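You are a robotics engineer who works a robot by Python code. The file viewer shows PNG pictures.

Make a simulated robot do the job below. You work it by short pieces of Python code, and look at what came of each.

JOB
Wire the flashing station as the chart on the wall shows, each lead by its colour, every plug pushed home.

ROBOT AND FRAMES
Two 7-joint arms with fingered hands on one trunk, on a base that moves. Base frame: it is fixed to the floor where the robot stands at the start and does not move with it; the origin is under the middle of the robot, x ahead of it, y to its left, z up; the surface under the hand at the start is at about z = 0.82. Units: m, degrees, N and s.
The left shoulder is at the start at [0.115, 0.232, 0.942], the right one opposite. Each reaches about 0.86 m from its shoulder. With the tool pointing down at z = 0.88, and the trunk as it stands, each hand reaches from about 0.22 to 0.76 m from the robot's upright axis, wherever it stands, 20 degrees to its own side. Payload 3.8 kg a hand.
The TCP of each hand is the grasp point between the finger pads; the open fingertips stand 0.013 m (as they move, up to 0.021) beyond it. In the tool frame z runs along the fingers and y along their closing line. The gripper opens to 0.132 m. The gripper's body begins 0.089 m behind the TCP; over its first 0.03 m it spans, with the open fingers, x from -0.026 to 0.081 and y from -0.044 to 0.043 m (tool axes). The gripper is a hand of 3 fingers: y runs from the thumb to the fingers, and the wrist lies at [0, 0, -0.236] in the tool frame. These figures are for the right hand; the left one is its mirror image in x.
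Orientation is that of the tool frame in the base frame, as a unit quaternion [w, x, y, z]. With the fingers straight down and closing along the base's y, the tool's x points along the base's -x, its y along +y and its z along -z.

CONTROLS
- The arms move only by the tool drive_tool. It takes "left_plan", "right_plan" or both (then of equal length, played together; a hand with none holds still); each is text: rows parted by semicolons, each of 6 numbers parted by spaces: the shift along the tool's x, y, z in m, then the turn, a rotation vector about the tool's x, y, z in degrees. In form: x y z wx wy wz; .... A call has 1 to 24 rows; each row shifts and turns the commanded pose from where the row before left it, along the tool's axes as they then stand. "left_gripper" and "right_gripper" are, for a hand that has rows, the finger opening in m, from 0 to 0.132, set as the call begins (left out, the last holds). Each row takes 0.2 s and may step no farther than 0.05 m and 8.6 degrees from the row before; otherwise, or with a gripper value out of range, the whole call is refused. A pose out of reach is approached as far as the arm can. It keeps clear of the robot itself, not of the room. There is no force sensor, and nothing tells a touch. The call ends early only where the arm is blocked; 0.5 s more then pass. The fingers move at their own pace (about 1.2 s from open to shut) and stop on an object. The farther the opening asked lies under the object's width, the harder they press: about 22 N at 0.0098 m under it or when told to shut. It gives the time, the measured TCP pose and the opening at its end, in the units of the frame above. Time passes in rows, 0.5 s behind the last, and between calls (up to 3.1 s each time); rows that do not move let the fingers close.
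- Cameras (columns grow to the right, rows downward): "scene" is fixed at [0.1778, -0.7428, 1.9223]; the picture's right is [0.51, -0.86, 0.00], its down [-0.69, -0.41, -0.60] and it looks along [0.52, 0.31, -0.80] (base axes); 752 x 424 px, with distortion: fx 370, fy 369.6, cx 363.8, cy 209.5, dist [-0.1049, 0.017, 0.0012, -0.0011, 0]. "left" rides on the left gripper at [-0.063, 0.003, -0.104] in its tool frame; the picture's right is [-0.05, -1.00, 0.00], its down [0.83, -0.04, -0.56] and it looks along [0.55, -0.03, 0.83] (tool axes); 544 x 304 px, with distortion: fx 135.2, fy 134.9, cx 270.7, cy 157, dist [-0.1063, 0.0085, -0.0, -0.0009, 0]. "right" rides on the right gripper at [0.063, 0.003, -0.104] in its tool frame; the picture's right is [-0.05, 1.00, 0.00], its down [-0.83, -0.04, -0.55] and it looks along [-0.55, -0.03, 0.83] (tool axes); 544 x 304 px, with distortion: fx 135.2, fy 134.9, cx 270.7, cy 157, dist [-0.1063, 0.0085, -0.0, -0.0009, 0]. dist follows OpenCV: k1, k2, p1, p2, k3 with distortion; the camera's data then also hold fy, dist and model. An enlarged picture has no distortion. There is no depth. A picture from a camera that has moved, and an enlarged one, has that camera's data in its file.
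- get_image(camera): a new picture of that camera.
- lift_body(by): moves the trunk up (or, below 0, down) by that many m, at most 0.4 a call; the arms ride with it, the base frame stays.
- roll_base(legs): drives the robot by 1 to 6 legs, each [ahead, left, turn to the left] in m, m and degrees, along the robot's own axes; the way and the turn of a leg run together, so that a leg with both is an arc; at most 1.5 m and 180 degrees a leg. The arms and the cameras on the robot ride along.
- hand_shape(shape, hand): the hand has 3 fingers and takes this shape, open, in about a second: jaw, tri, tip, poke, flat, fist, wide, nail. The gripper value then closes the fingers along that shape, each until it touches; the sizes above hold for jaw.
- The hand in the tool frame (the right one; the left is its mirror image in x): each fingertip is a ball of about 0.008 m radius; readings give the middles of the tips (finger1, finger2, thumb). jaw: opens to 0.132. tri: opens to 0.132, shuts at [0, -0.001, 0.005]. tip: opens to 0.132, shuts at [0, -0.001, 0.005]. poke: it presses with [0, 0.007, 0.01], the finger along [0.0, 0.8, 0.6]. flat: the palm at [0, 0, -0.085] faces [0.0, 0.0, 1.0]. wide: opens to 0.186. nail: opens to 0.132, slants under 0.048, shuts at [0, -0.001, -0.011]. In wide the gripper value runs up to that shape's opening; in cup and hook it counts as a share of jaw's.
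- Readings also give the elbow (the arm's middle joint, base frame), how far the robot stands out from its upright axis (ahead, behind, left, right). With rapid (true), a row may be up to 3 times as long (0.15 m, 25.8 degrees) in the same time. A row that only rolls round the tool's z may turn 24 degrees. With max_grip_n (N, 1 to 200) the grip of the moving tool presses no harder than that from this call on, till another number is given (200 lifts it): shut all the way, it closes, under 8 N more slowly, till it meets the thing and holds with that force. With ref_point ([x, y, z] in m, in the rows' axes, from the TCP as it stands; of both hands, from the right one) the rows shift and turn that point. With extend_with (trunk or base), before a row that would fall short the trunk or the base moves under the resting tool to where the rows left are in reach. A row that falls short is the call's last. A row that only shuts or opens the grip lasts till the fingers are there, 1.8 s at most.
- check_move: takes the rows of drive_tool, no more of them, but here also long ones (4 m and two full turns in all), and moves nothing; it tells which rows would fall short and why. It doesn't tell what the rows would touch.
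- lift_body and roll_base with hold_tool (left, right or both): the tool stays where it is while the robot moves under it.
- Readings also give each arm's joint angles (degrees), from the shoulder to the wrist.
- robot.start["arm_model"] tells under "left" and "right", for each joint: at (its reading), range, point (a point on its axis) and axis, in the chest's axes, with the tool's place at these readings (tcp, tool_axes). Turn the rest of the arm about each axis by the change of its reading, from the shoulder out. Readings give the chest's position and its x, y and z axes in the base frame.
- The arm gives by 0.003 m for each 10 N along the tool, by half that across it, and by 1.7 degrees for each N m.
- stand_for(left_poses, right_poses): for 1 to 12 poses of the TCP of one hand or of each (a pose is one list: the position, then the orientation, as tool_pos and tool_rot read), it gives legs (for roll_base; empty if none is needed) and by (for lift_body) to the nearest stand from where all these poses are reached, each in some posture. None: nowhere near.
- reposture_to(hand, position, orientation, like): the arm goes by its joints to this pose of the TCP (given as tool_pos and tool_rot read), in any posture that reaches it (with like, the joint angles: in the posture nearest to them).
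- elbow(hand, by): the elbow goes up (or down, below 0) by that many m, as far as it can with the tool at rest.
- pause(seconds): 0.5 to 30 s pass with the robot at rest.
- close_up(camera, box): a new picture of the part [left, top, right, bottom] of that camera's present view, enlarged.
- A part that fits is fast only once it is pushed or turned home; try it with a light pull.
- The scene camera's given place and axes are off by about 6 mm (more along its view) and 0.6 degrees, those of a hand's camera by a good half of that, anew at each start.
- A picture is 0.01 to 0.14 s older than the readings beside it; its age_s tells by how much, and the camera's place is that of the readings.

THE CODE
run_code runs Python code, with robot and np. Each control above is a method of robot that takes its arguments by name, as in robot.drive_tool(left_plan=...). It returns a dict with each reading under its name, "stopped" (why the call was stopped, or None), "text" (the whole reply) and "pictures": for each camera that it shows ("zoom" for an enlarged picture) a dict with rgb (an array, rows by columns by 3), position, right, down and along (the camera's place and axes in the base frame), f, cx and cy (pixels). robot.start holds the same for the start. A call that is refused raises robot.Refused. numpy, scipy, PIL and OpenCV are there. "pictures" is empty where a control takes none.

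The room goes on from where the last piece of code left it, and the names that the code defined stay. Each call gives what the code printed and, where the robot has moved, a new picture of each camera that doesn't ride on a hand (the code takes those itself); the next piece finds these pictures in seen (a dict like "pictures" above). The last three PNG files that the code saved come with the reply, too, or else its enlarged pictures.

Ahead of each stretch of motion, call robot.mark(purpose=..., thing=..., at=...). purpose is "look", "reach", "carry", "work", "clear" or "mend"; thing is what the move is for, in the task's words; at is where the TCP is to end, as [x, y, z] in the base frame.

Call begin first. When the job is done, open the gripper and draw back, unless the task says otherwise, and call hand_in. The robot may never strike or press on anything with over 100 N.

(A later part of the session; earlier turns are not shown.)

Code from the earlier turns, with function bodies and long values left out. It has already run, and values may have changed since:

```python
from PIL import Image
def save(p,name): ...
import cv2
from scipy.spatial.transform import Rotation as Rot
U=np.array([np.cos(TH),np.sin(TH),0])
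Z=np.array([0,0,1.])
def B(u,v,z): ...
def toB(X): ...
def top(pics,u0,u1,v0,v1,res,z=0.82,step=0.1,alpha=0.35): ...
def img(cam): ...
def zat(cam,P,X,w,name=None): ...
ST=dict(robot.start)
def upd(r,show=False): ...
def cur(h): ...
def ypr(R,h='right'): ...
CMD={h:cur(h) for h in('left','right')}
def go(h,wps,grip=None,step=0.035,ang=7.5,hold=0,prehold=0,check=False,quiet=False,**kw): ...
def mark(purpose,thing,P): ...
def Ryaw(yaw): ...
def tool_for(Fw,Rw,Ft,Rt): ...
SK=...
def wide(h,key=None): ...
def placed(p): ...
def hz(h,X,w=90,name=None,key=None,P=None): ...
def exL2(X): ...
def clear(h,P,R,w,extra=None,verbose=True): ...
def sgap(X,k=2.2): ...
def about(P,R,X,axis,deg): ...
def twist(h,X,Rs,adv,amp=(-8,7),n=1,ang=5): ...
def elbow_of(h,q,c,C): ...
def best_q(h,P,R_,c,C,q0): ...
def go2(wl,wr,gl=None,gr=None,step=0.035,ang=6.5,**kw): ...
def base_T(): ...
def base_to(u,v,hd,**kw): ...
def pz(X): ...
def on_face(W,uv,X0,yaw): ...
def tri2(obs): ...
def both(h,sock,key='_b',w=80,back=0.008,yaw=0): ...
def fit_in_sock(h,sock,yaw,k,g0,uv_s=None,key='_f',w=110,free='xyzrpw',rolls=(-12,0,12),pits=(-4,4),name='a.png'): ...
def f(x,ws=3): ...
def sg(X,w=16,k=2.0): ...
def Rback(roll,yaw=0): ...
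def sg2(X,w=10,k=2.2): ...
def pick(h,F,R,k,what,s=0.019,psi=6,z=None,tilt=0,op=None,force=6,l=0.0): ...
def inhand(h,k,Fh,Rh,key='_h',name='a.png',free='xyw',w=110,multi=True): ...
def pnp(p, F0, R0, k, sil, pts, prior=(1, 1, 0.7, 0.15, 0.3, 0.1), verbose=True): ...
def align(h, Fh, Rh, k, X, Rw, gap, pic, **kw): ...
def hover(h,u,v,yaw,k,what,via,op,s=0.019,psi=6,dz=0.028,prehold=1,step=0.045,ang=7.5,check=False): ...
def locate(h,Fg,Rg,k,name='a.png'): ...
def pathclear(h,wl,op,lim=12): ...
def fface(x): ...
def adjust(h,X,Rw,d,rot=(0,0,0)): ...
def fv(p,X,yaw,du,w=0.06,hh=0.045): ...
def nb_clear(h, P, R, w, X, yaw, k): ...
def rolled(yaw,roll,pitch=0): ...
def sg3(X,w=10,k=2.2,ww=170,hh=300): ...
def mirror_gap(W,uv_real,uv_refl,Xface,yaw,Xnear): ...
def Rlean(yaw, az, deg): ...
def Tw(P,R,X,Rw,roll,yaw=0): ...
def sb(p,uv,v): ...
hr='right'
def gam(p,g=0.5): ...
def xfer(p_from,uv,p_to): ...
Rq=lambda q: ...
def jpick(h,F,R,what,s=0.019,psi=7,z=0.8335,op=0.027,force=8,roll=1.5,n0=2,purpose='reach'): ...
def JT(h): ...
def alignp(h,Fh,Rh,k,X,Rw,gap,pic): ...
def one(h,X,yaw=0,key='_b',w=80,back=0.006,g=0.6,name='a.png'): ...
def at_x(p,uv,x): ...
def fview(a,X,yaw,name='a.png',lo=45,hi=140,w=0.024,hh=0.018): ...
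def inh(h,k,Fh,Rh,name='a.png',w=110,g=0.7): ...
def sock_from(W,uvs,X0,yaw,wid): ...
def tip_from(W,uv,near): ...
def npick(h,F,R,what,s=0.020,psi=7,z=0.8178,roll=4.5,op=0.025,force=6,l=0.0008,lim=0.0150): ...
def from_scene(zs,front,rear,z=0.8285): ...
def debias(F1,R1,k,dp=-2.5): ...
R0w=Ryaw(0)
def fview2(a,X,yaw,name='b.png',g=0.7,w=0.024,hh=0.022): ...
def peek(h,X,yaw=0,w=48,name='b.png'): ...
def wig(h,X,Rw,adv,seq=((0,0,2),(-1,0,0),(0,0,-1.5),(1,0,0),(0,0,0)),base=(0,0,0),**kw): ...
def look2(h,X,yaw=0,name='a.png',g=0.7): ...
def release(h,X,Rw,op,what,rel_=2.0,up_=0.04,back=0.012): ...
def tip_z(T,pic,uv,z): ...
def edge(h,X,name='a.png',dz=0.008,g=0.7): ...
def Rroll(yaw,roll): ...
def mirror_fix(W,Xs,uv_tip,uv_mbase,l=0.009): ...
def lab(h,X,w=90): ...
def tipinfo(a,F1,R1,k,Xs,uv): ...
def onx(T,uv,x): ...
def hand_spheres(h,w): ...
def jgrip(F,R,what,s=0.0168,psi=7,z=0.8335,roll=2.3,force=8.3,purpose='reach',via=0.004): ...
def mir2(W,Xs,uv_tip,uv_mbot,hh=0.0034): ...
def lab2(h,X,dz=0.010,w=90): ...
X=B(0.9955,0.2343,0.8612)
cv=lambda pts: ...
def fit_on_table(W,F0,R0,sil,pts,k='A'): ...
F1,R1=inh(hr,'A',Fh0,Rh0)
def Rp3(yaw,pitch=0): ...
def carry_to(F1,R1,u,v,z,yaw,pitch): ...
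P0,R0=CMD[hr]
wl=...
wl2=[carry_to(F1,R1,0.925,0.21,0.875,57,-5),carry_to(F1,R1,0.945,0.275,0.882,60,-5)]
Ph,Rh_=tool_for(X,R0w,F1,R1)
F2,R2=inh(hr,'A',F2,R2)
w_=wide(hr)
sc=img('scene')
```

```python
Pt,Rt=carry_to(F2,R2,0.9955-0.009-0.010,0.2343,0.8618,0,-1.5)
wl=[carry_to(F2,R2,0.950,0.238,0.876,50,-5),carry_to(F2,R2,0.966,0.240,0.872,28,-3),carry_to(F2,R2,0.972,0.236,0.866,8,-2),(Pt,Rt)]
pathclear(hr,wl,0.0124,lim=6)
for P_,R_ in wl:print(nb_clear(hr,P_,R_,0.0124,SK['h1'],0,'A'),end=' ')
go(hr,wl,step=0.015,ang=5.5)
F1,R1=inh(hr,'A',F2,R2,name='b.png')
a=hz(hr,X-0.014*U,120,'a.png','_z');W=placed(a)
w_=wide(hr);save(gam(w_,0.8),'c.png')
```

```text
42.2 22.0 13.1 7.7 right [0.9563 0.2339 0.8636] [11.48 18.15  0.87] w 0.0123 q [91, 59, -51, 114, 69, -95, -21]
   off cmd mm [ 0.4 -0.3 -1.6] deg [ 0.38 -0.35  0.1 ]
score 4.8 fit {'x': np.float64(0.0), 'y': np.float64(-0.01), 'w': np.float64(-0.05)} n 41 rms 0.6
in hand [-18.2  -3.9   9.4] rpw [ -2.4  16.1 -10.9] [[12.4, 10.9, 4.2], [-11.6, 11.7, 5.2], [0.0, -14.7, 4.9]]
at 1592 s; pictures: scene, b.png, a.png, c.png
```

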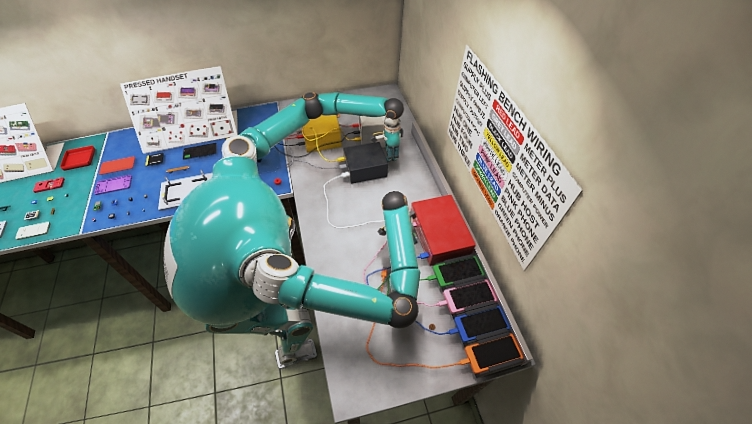

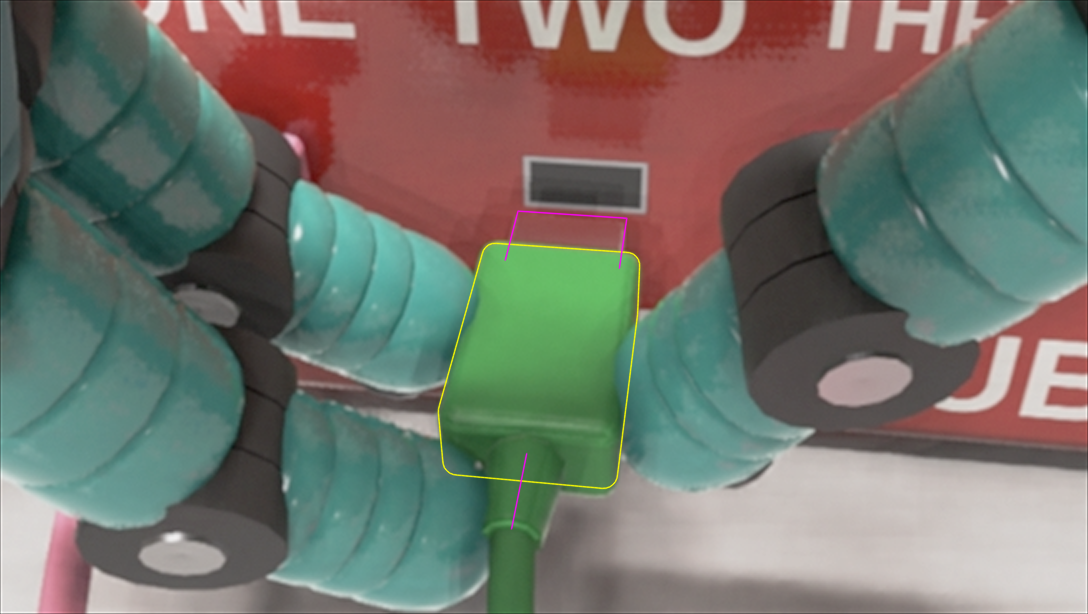

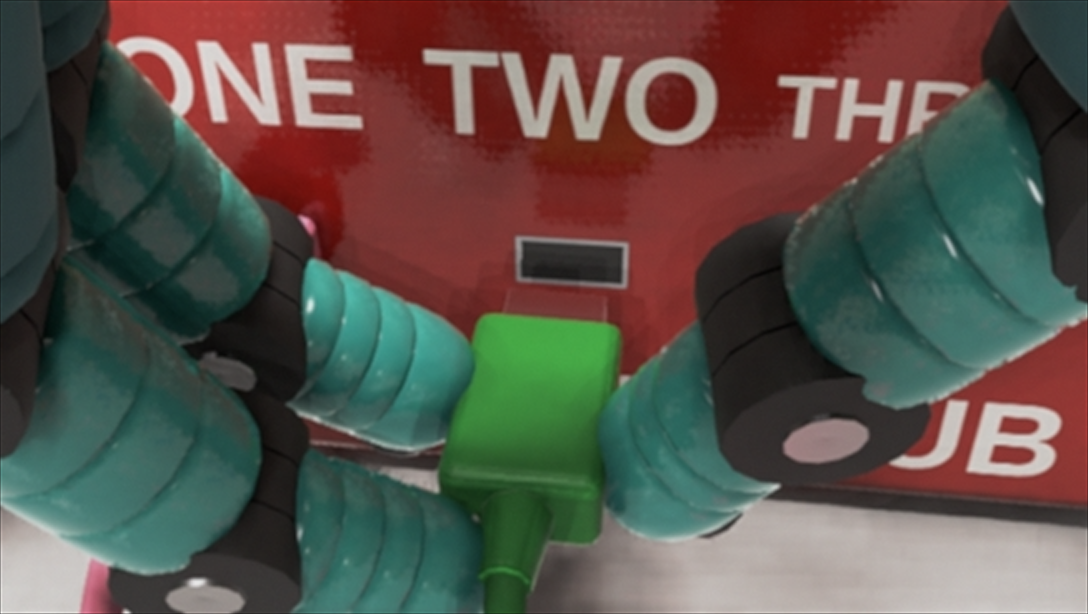

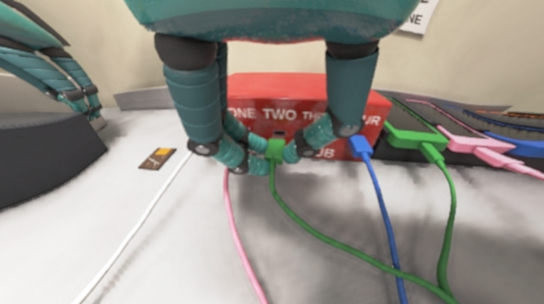

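```python
Xs=sock_from(W,[(515,235),(629,241),(517,283),(627,289)],X,0,14.39);print('sock',toB(Xs).round(4))
tipinfo(a,F1,R1,'A',Xs,(560,291))
mir2(W,Xs,(560,291),(578,213))
Image.fromarray(cv2.resize(np.asarray(gam(a,0.8)['rgb'])[60:180,220:350],None,fx=7,fy=7,interpolation=cv2.INTER_CUBIC)).save('a.png')
```

```text
sock [0.995  0.234  0.8609]
tip top - sock [-9.7  0.3  2. ] model [-9.5  0.5  2.4] ray [ 0.83  0.1  -0.55] rot [ 0.3 -2.   0.4]
mirror: tip top [-12.2  -0.    3.6] mirror bottom [12.2  0.5  0.2]
at 1592 s; pictures: a.png
```

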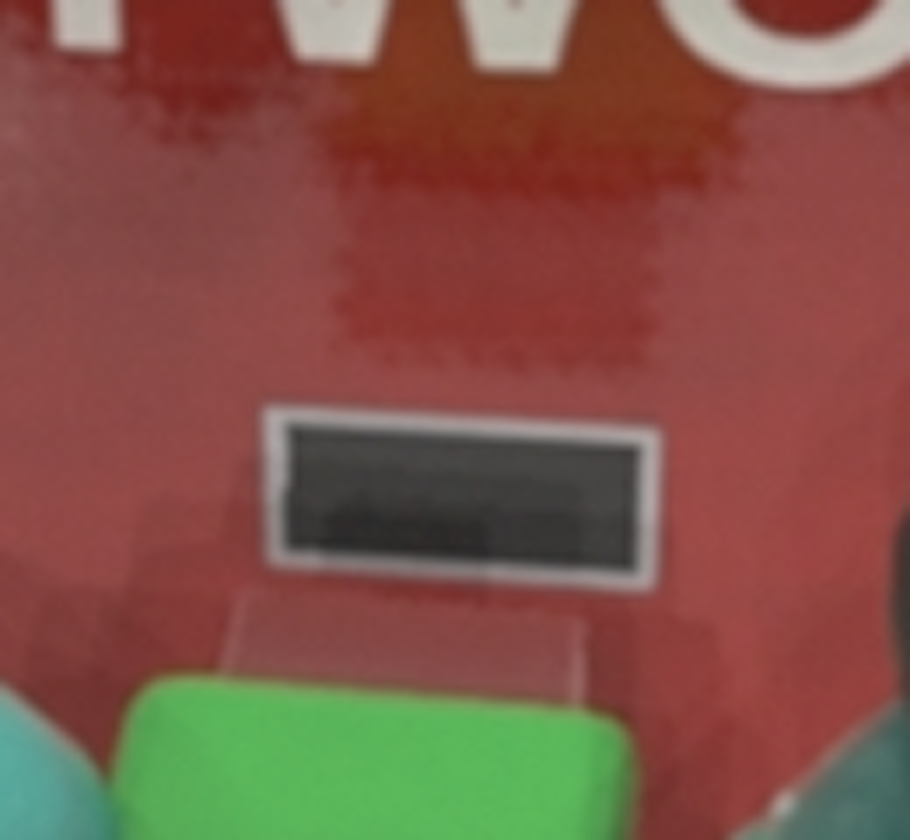

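```python
mir2(W,Xs,(558,292),(582,223))
X=Xs.copy();SK['h2']=X.copy()
mark('work','green lead, big plug into HUB TWO',CMD[hr][0]+0.020*U)
go(hr,[adjust(hr,X,R0w,(8.5,-0.2,-1.0),rot=(0,1.8,0))])
a=peek(hr,X,0)
```

```text
mirror: tip top [-11.1   0.4   2.7] mirror bottom [11.1 -0.1 -0.7]
right [0.9654 0.2325 0.8641] [11.54 16.68  0.89] w 0.0123 q [91, 58, -51, 111, 70, -95, -24]
   off cmd mm [ 0.8 -1.4 -1.3] deg [ 0.11 -0.71  0.17]
lag -0.8 [ 0.9 -1.5 -2.2] cam [-118.  -15.   84.] [[12.4, 10.9, 4.2], [-11.6, 11.7, 5.2], [0.0, -14.7, 4.9]]
at 1594 s; pictures: scene, b.png
```

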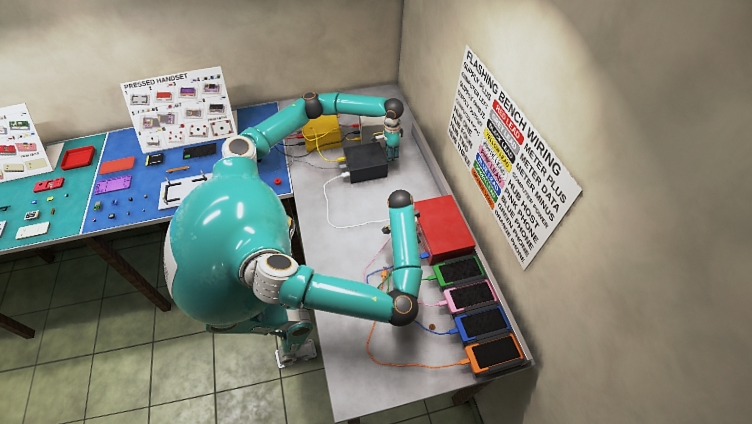

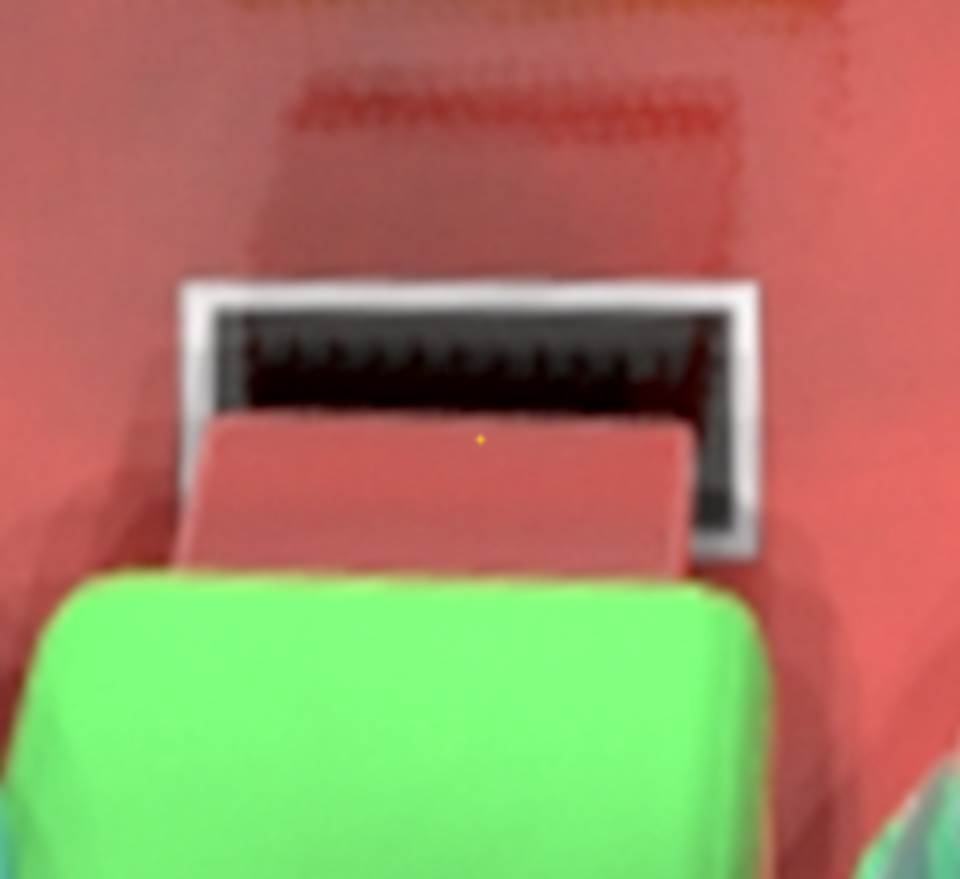

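```python
go(hr,[adjust(hr,X,R0w,(1.0,-0.15,0.1),rot=(-2,0,0)),adjust(hr,X,R0w,(4.3,-0.15,0.1),rot=(-2,0,0))])
a=peek(hr,X,0)
```

```text
right [0.9709 0.2327 0.8634] [11.66 15.83 -1.08] w 0.0123 q [93, 57, -52, 109, 70, -97, -25]
   off cmd mm [ 2.  -1.2 -2.1] deg [ 0.01 -0.26  0.31]
lag -1.5 [ 1.1  0.1 -2.1] cam [-113.  -12.   85.] [[12.4, 10.9, 4.2], [-11.6, 11.7, 5.2], [0.0, -14.7, 4.9]]
at 1599 s; pictures: scene, b.png
```

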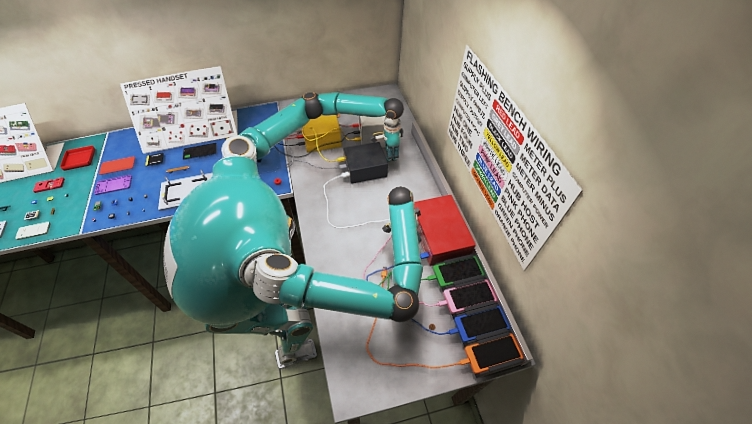

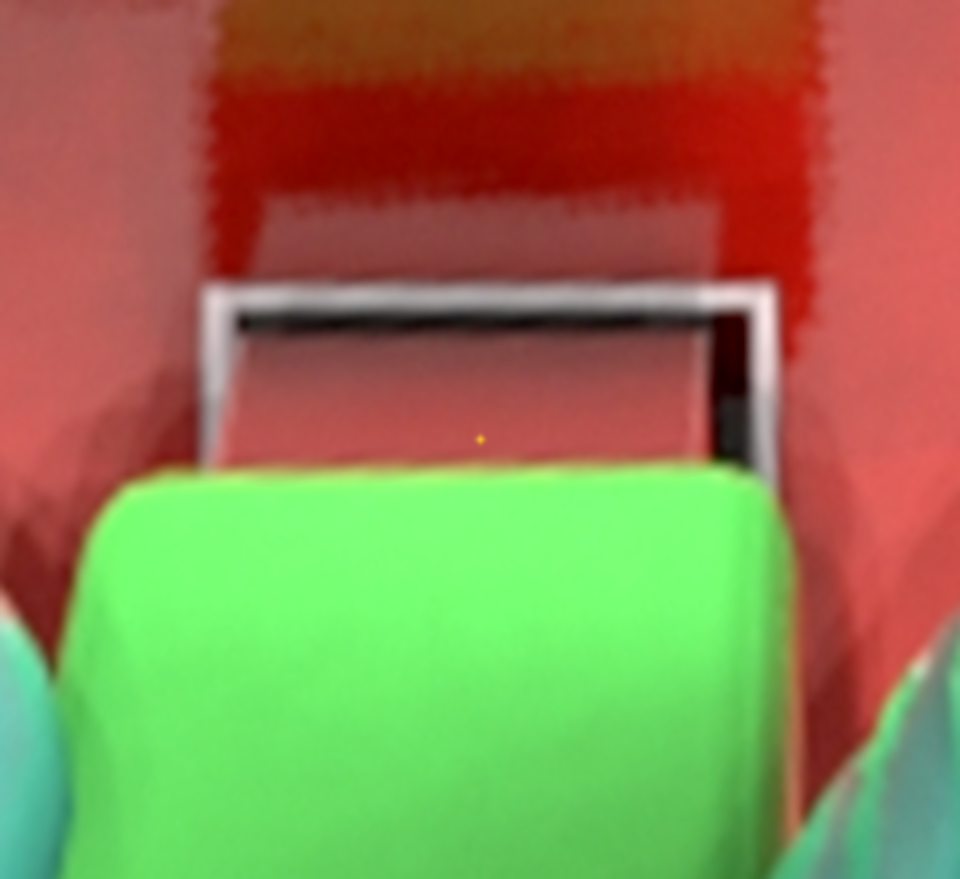

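```python
go(hr,[adjust(hr,X,R0w,(1.6,-0.4,0),rot=(0.4,0,-0.4))],quiet=True)
go(hr,[],grip=0.0,hold=1,max_grip_n=16,quiet=True);print(np.round(np.array(ST[hr+'_fingertips'])*1e3,1).tolist())
wig(hr,X,R0w,6.0,seq=((0,0,1.5),(-1,0,0),(0,0,-1.5),(1,0,0),(0,0,0)))
a=peek(hr,X+0.002*Z,0)
a=hz(hr,X-0.014*U,120,'a.png','_z')
```

```text
[[12.6, 10.9, 4.9], [-11.6, 11.7, 5.2], [-0.4, -15.5, 2.0]]
right [0.9752 0.2329 0.8631] [11.51 15.69 -0.62] w 0.0118 q [92, 57, -52, 108, 70, -96, -26]
   off cmd mm [-1.3 -0.8 -2.4] deg [ 0.04 -0.03  0.55]
lag 1.9 [-2.4 -1.9 -3.7] cam [-105.  -12.   83.] [[12.6, 10.9, 4.9], [-11.6, 11.7, 5.2], [-0.4, -15.5, 2.0]]
at 1607 s; pictures: scene, b.png, a.png
```

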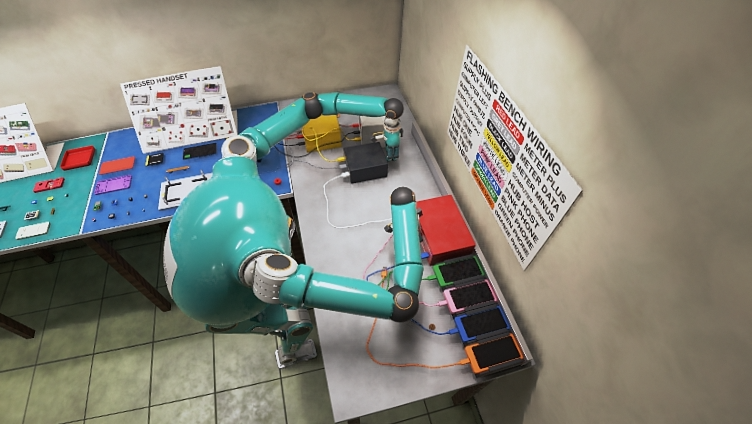

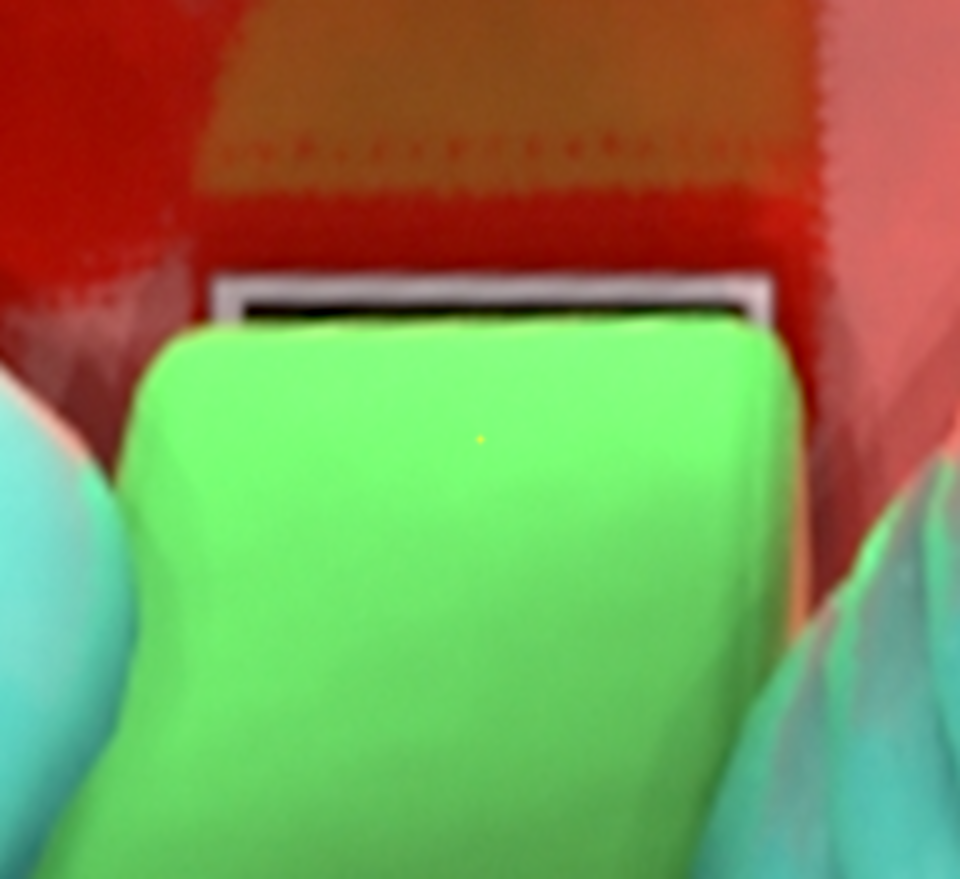

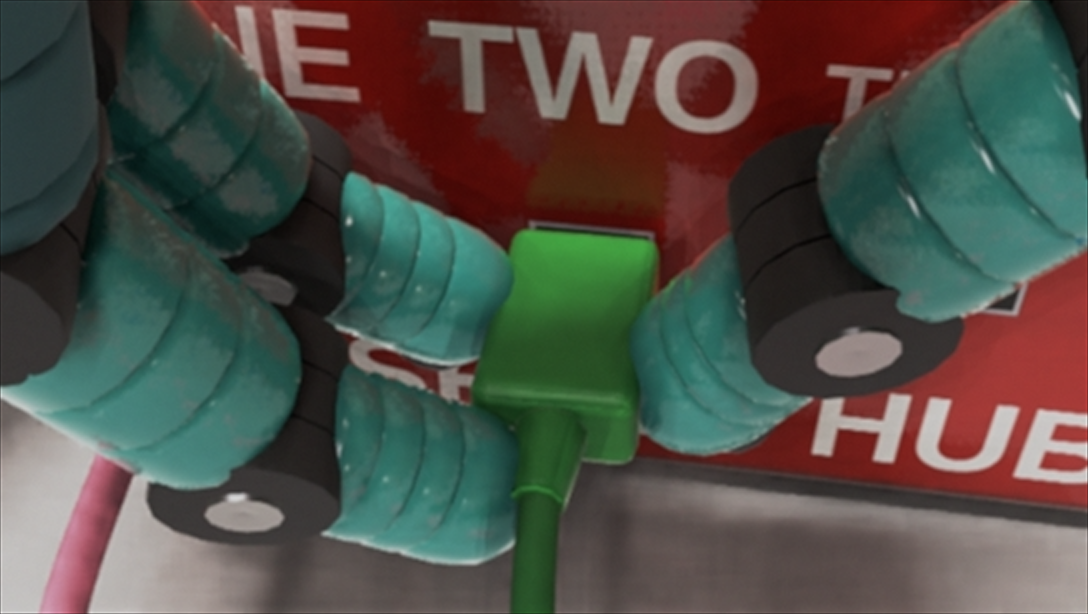

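```python
wig(hr,X,R0w,4.6,seq=((0,0,-1.5),(1,0,0),(0,0,1.3),(-0.7,0,0),(0,0,0)),base=(0.4,0,-0.3))
i0=lab2(hr,X);Image.fromarray(i0).save('a.png')
```

```text
right [0.9766 0.2332 0.8643] [11.07 15.51 -0.37] w 0.0118 q [94, 57, -53, 107, 71, -95, -25]
   off cmd mm [-4.5 -0.6 -1.2] deg [-0.15  0.19  0.41]
lag 4.3 [[11.9, 10.7, 3.8], [-11.6, 11.7, 5.2], [-0.6, -15.6, 3.9]]
at 1612 s; pictures: scene, a.png
```

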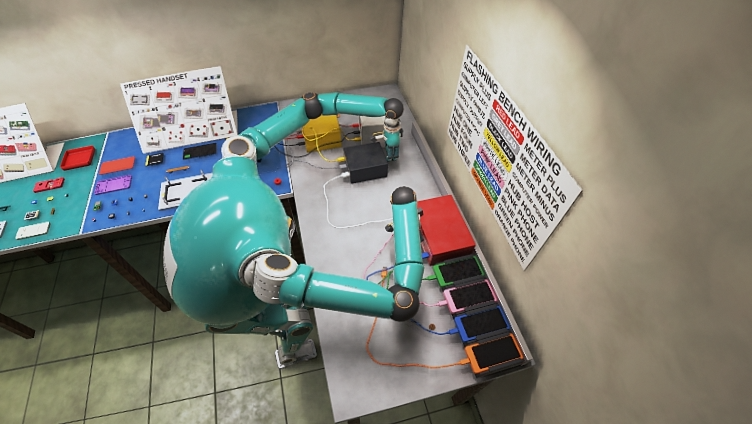

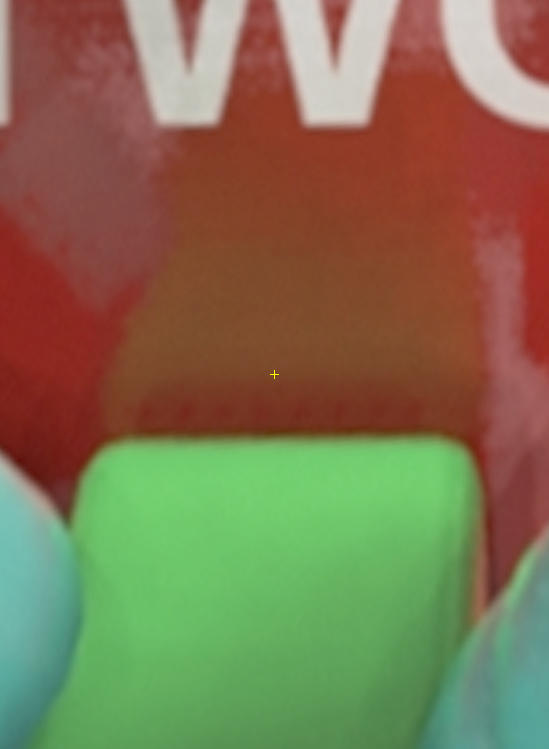

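```python
wig(hr,X,R0w,1.3,seq=((0,0,1.3),(0,0,-1.2),(0,0,0)))
i1=lab2(hr,X)
go(hr,[adjust(hr,X,R0w,(-9.6,0,0))],step=0.006)
i2=lab2(hr,X);Image.fromarray(np.hstack([i0,i1,i2])).save('a.png')
w_=wide(hr);im=top([placed(w_)],0.76,1.0,-0.05,0.33,0.00033,z=0.8243,step=0.05);Image.fromarray(np.asarray(im)).save('b.png')
sc=img('scene');zs=zat('scene',sc,B(0.84,0.08,0.825),130,'c.png')
```

```text
right [0.9769 0.233  0.8645] [11.41 15.49 -0.3 ] w 0.0119 q [94, 57, -53, 107, 71, -95, -26]
   off cmd mm [-5.6 -0.7 -1. ] deg [-0.09  0.22  0.75]
lag 4.6 [[11.9, 10.7, 3.8], [-11.6, 11.7, 5.2], [-0.6, -15.6, 3.9]]
right [0.9764 0.2333 0.8639] [10.83 16.26  0.02] w 0.0118 q [93, 57, -53, 108, 70, -95, -24]
   off cmd mm [ 3.6 -0.5 -1.6] deg [ 0.37 -0.47  0.17]
lag -3.7 [[11.9, 10.7, 3.8], [-11.6, 11.7, 5.2], [-0.6, -15.6, 3.9]]
at 1622 s; pictures: scene, a.png, b.png, c.png
```

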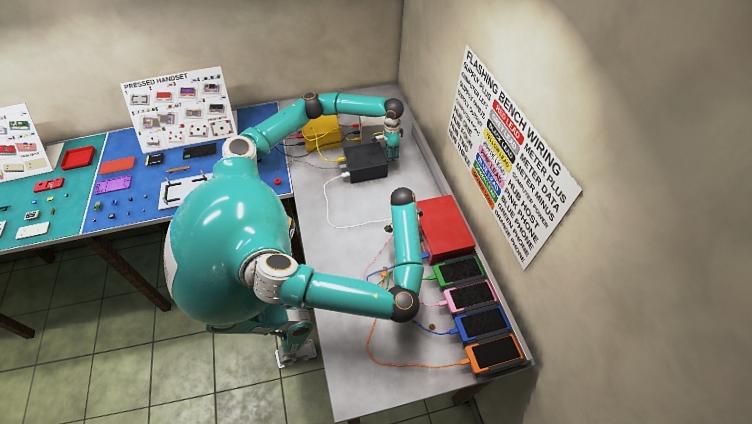

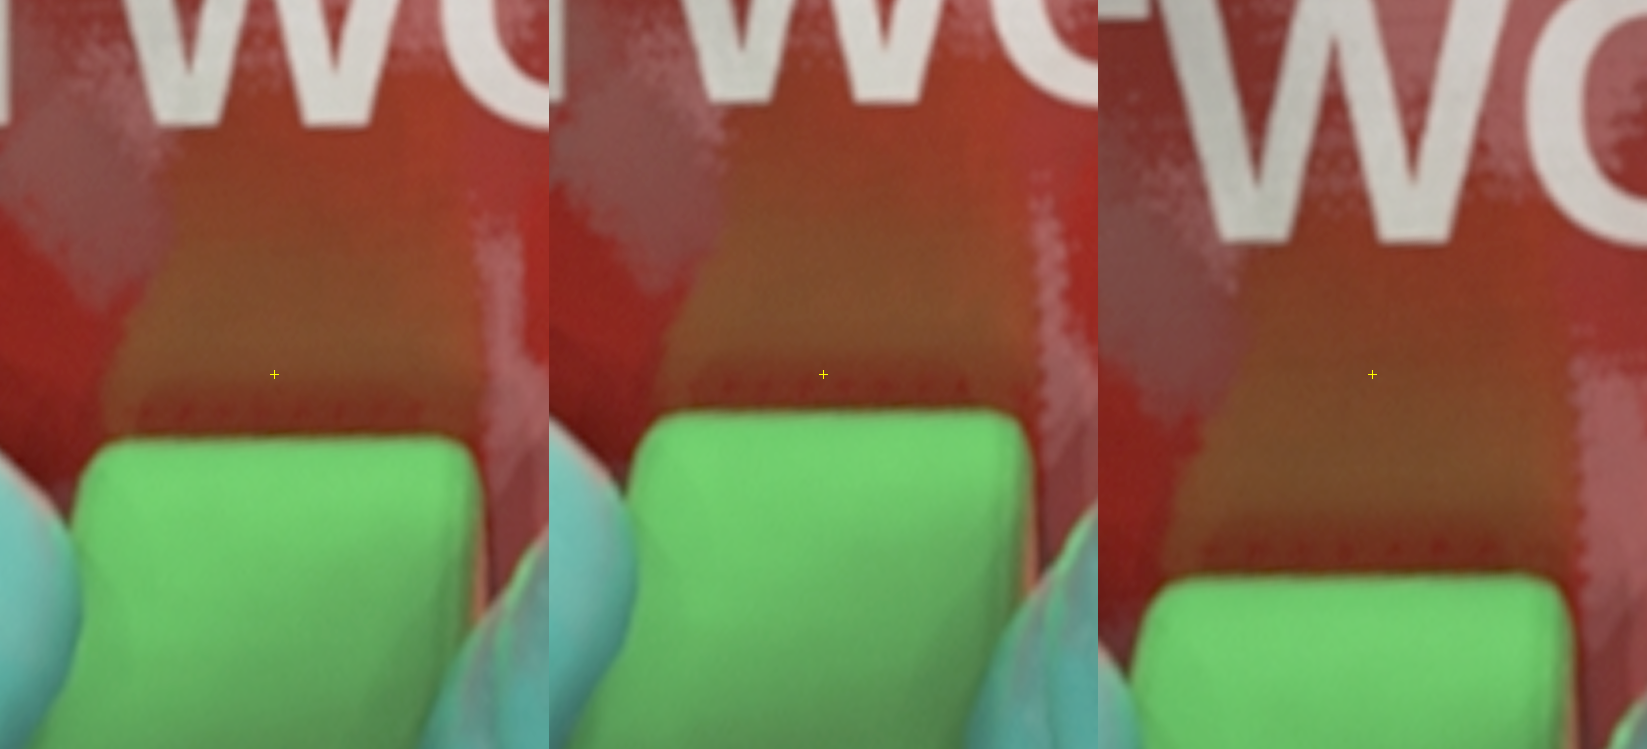

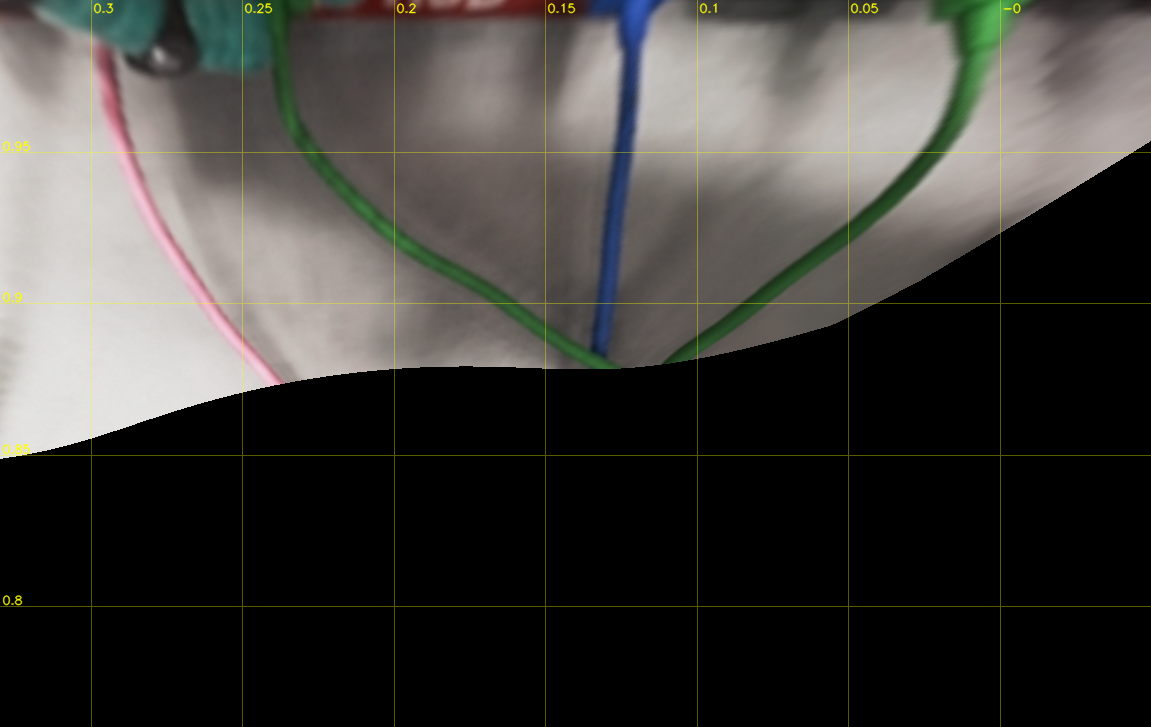

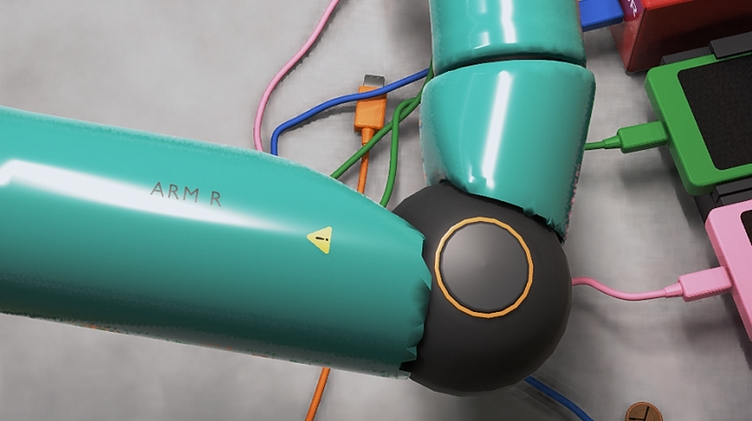

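```python
wl=release(hr,X,R0w,0.021,'green lead, big plug',rel_=2.6,up_=0.035,back=0.016)
go(hr,wl,step=0.02,quiet=True)
Pw=B(0.85,0.135,0.915)
mark('reach','orange lead, big plug',B(0.84,0.13,0.835))
go(hr,[(B(0.90,0.19,0.915),Rroll(35,1)),(Pw,Rroll(55,1))],step=0.04,grip=0.05)
w_=wide(hr)
a=hz(hr,B(0.835,0.10,0.825),260,'b.png','_w')
im=top([placed(w_)],0.72,1.0,-0.08,0.30,0.00033,z=0.8243,step=0.05);Image.fromarray(np.asarray(im)).save('a.png')
```

```text
right [0.8522 0.1329 0.9147] [55.37  0.08  0.91] w 0.0487 q [91, 78, -45, 125, 100, -101, -67]
   off cmd mm [ 2.2 -2.1 -0.3] deg [ 0.02 -0.12  0.37]
at 1629 s; pictures: scene, b.png, a.png
```

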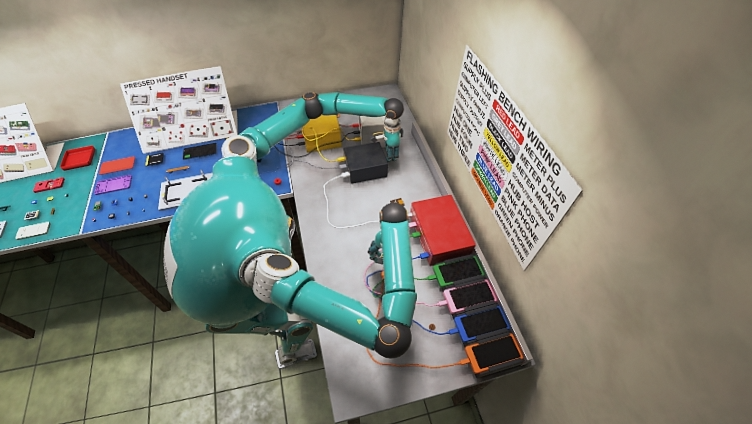

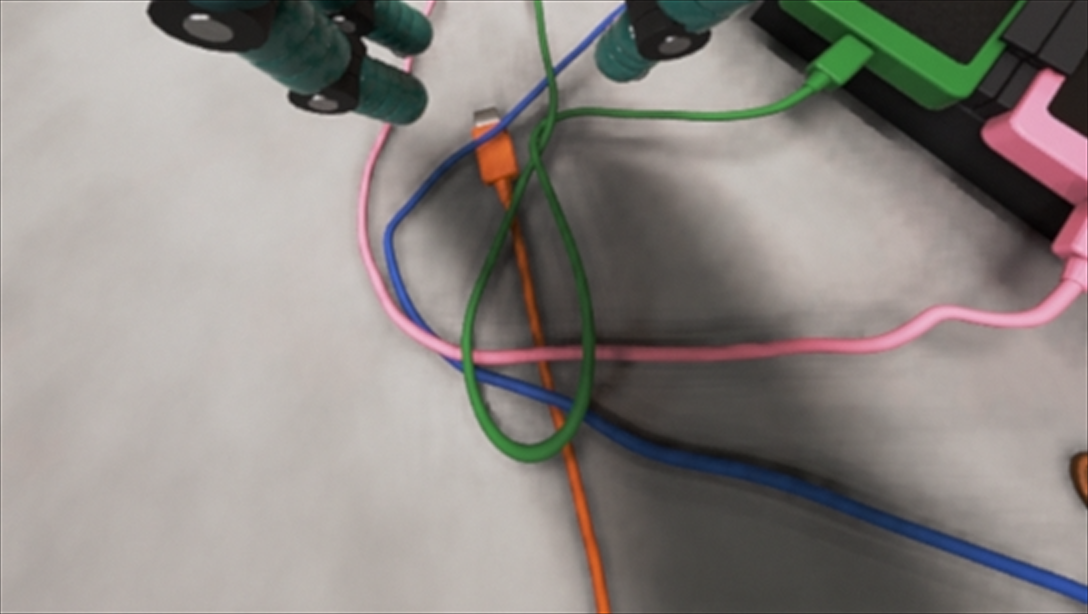

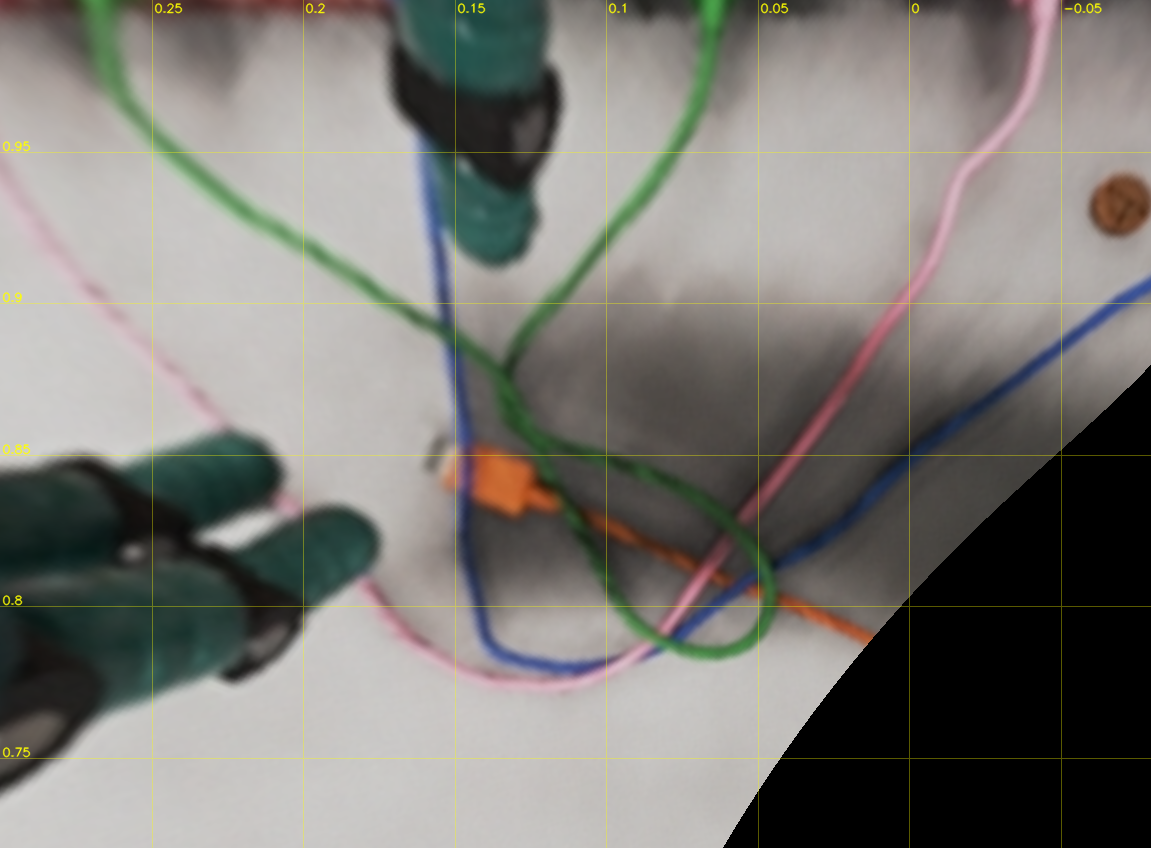

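```python
Pc=B(0.772,-0.022,0.8182);Rp=Rroll(64,2)
wl=[(B(0.80,0.03,0.905),Rroll(62,2)),(Pc+0.028*Z,Rp),(Pc,Rp),(B(0.735,-0.10,0.823),Rp),(B(0.70,-0.175,0.823),Rp),(B(0.765,-0.02,0.88),Rroll(72,2)),(B(0.765,-0.02,0.834),Rroll(72,2))]
go(hr,wl,check=True,step=0.05)
sc=img('scene');zs=zat('scene',sc,B(0.78,-0.10,0.825),150,'c.png')
```

```text
15 every row is in reach
right fingertips at the last pose, as now bent (base frame): [[0.497, -0.539, 0.827], [0.519, -0.528, 0.826], [0.538, -0.593, 0.825]]
at 1633 s; pictures: scene, c.png
```

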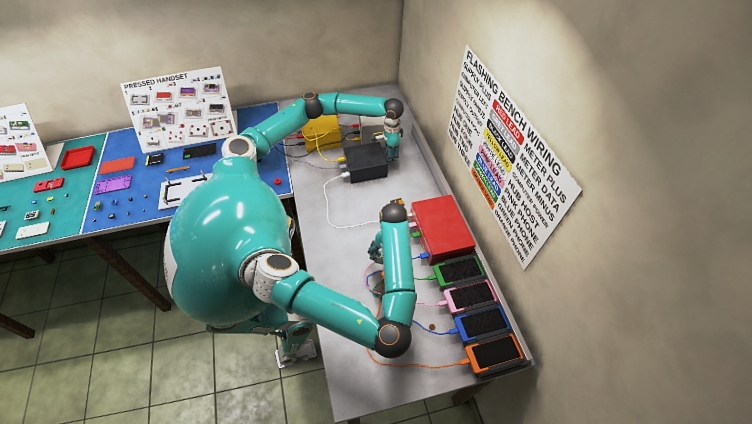

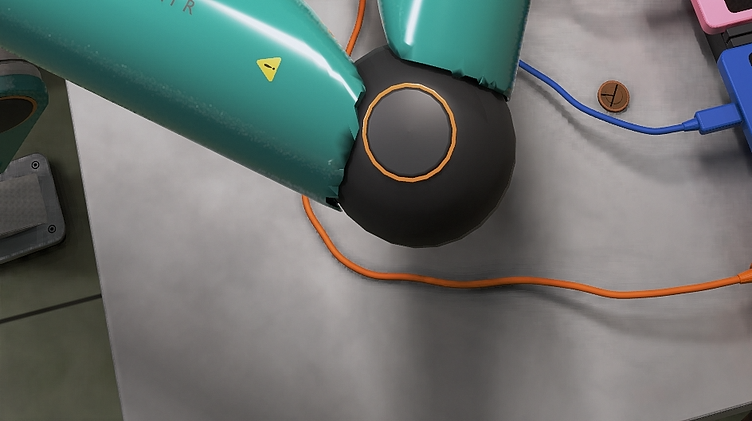

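```python
mark('reach','orange lead (its cord, to draw the big plug out from under the others)',Pc)
upd(robot.hand_shape(shape='nail',hand='right'))
go(hr,[(B(0.80,0.03,0.90),Rroll(62,2)),(Pc+0.03*Z,Rp)],grip=0.016,step=0.03)
a=hz(hr,Pc,300,None,'_g');W=dict(placed(a));W['position']=W['position']+(cur(hr)[0][2]-a['cmd'][0][2])*Z
im=top([W],0.70,0.87,-0.10,0.08,0.0002,z=0.8223,step=0.02);Image.fromarray(np.asarray(im)).save('a.png')
```

```text
right [ 0.7756 -0.0221  0.847 ] [64.26  0.15  1.6 ] w 0.0244 q [67, 121, -52, 139, 103, -65, -104]
   off cmd mm [ 3.6 -0.1 -1.2] deg [-0.04 -0.42  0.25]
at 1638 s; pictures: scene, a.png
```

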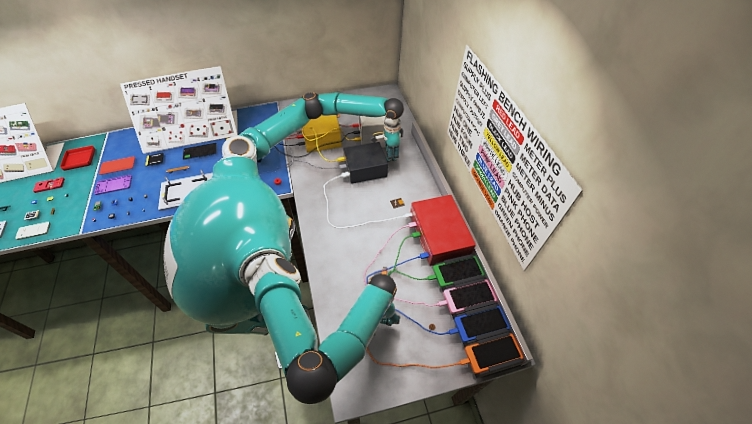

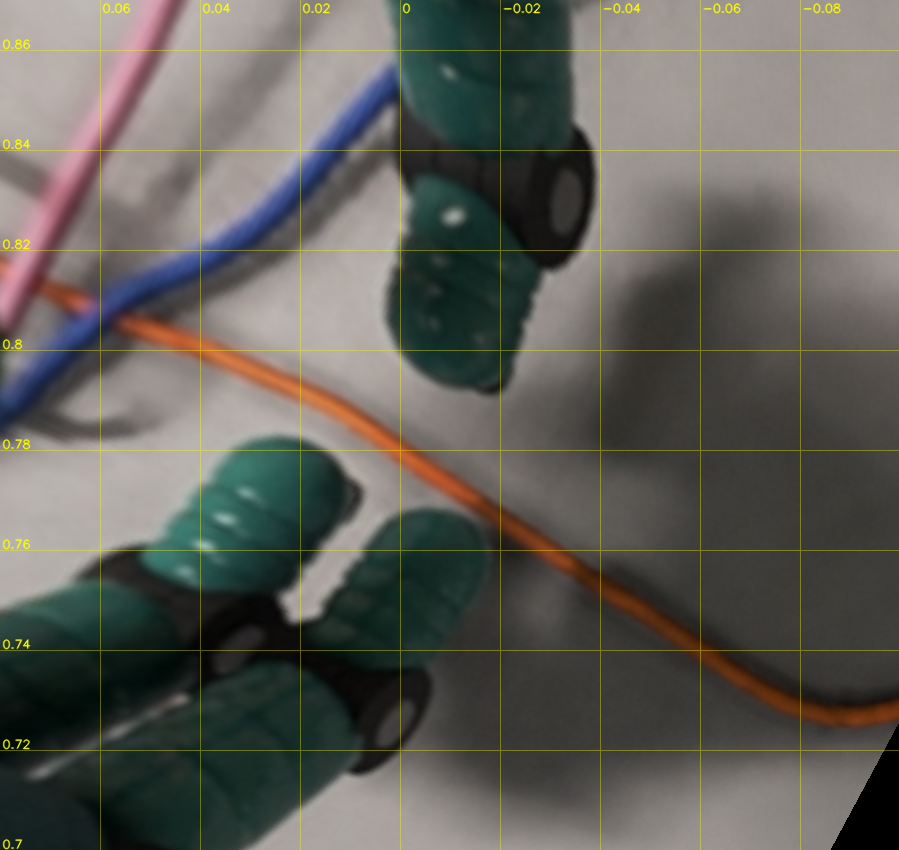

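```python
Pc=B(0.7675,-0.019,0.8185);Rp=Rroll(60,2)
go(hr,[(Pc+0.008*Z,Rp),(Pc,Rp)],step=0.02,quiet=True)
go(hr,[],grip=0.0,hold=1,max_grip_n=10)
Pd=B(0.708,-0.150,0.832)
mark('work','orange lead (draw the big plug out by its cord)',Pd)
go(hr,[(Pc+0.004*Z,Rp),(B(0.755,-0.045,0.829),Rroll(68,2)),(B(0.735,-0.09,0.832),Rroll(76,2))],step=0.016)
sc=img('scene');zs=zat('scene',sc,B(0.82,0.05,0.825),130,'c.png')
a=wide(hr);save(gam(a,0.8),'b.png')
```

```text
right [ 0.7703 -0.0215  0.8171] [60.56  0.21  1.59] w 0.0036 q [63, 118, -54, 140, 97, -62, -96]
   off cmd mm [ 2.8 -2.5 -1.4] deg [-0.02 -0.46  0.56]
right [ 0.7393 -0.093   0.8298] [76.14  0.45  1.66] w 0.0 q [64, 135, -66, 139, 105, -51, -133]
   off cmd mm [ 4.3 -3.  -2.2] deg [ 0.36 -0.44  0.12]
at 1647 s; pictures: scene, c.png, b.png
```

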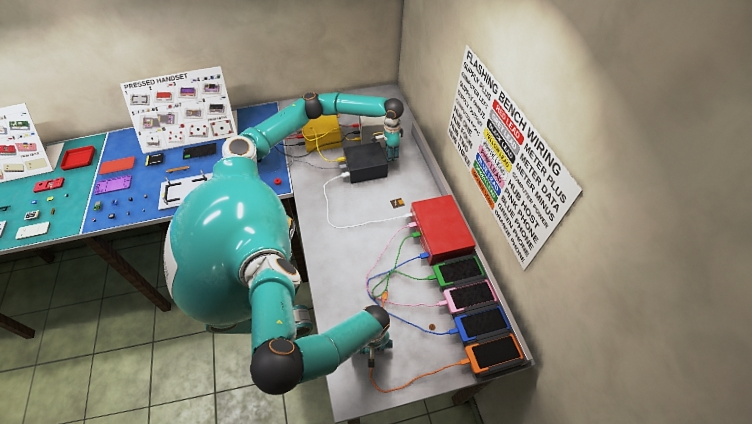

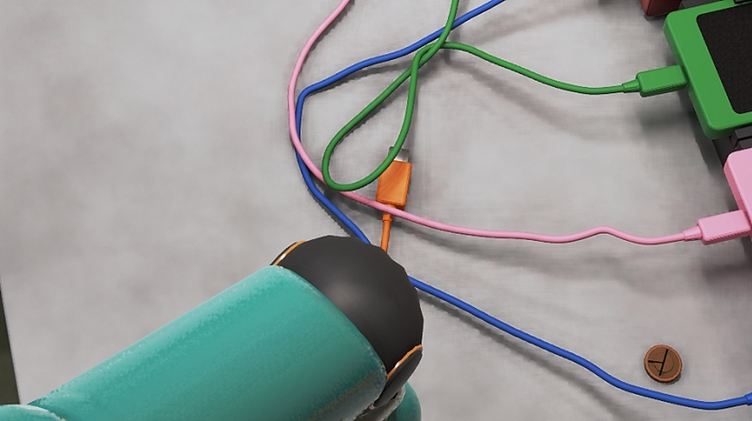

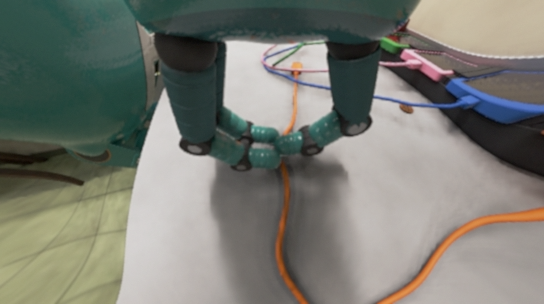

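```python
wl=[(B(0.722,-0.13,0.838),Rroll(74,2)),(B(0.712,-0.172,0.838),Rroll(70,2))]
go(hr,wl,step=0.016,check=True)
go(hr,wl,step=0.016)
sc=img('scene');zs=zat('scene',sc,B(0.81,0.0,0.825),130,'c.png')
a=hz(hr,B(0.79,0.0,0.825),150,'b.png','_w')
```

```text
6 every row is in reach
right fingertips at the last pose, as now bent (base frame): [[0.366, -0.636, 0.845], [0.388, -0.625, 0.845], [0.381, -0.641, 0.846]]
right [ 0.7163 -0.1744  0.8322] [70.35  0.37  1.68] w 0.0 q [66, 143, -80, 131, 114, -47, -152]
   off cmd mm [ 4.3 -2.4 -5.8] deg [ 0.24 -0.43  0.34]
at 1654 s; pictures: scene, c.png, b.png
```

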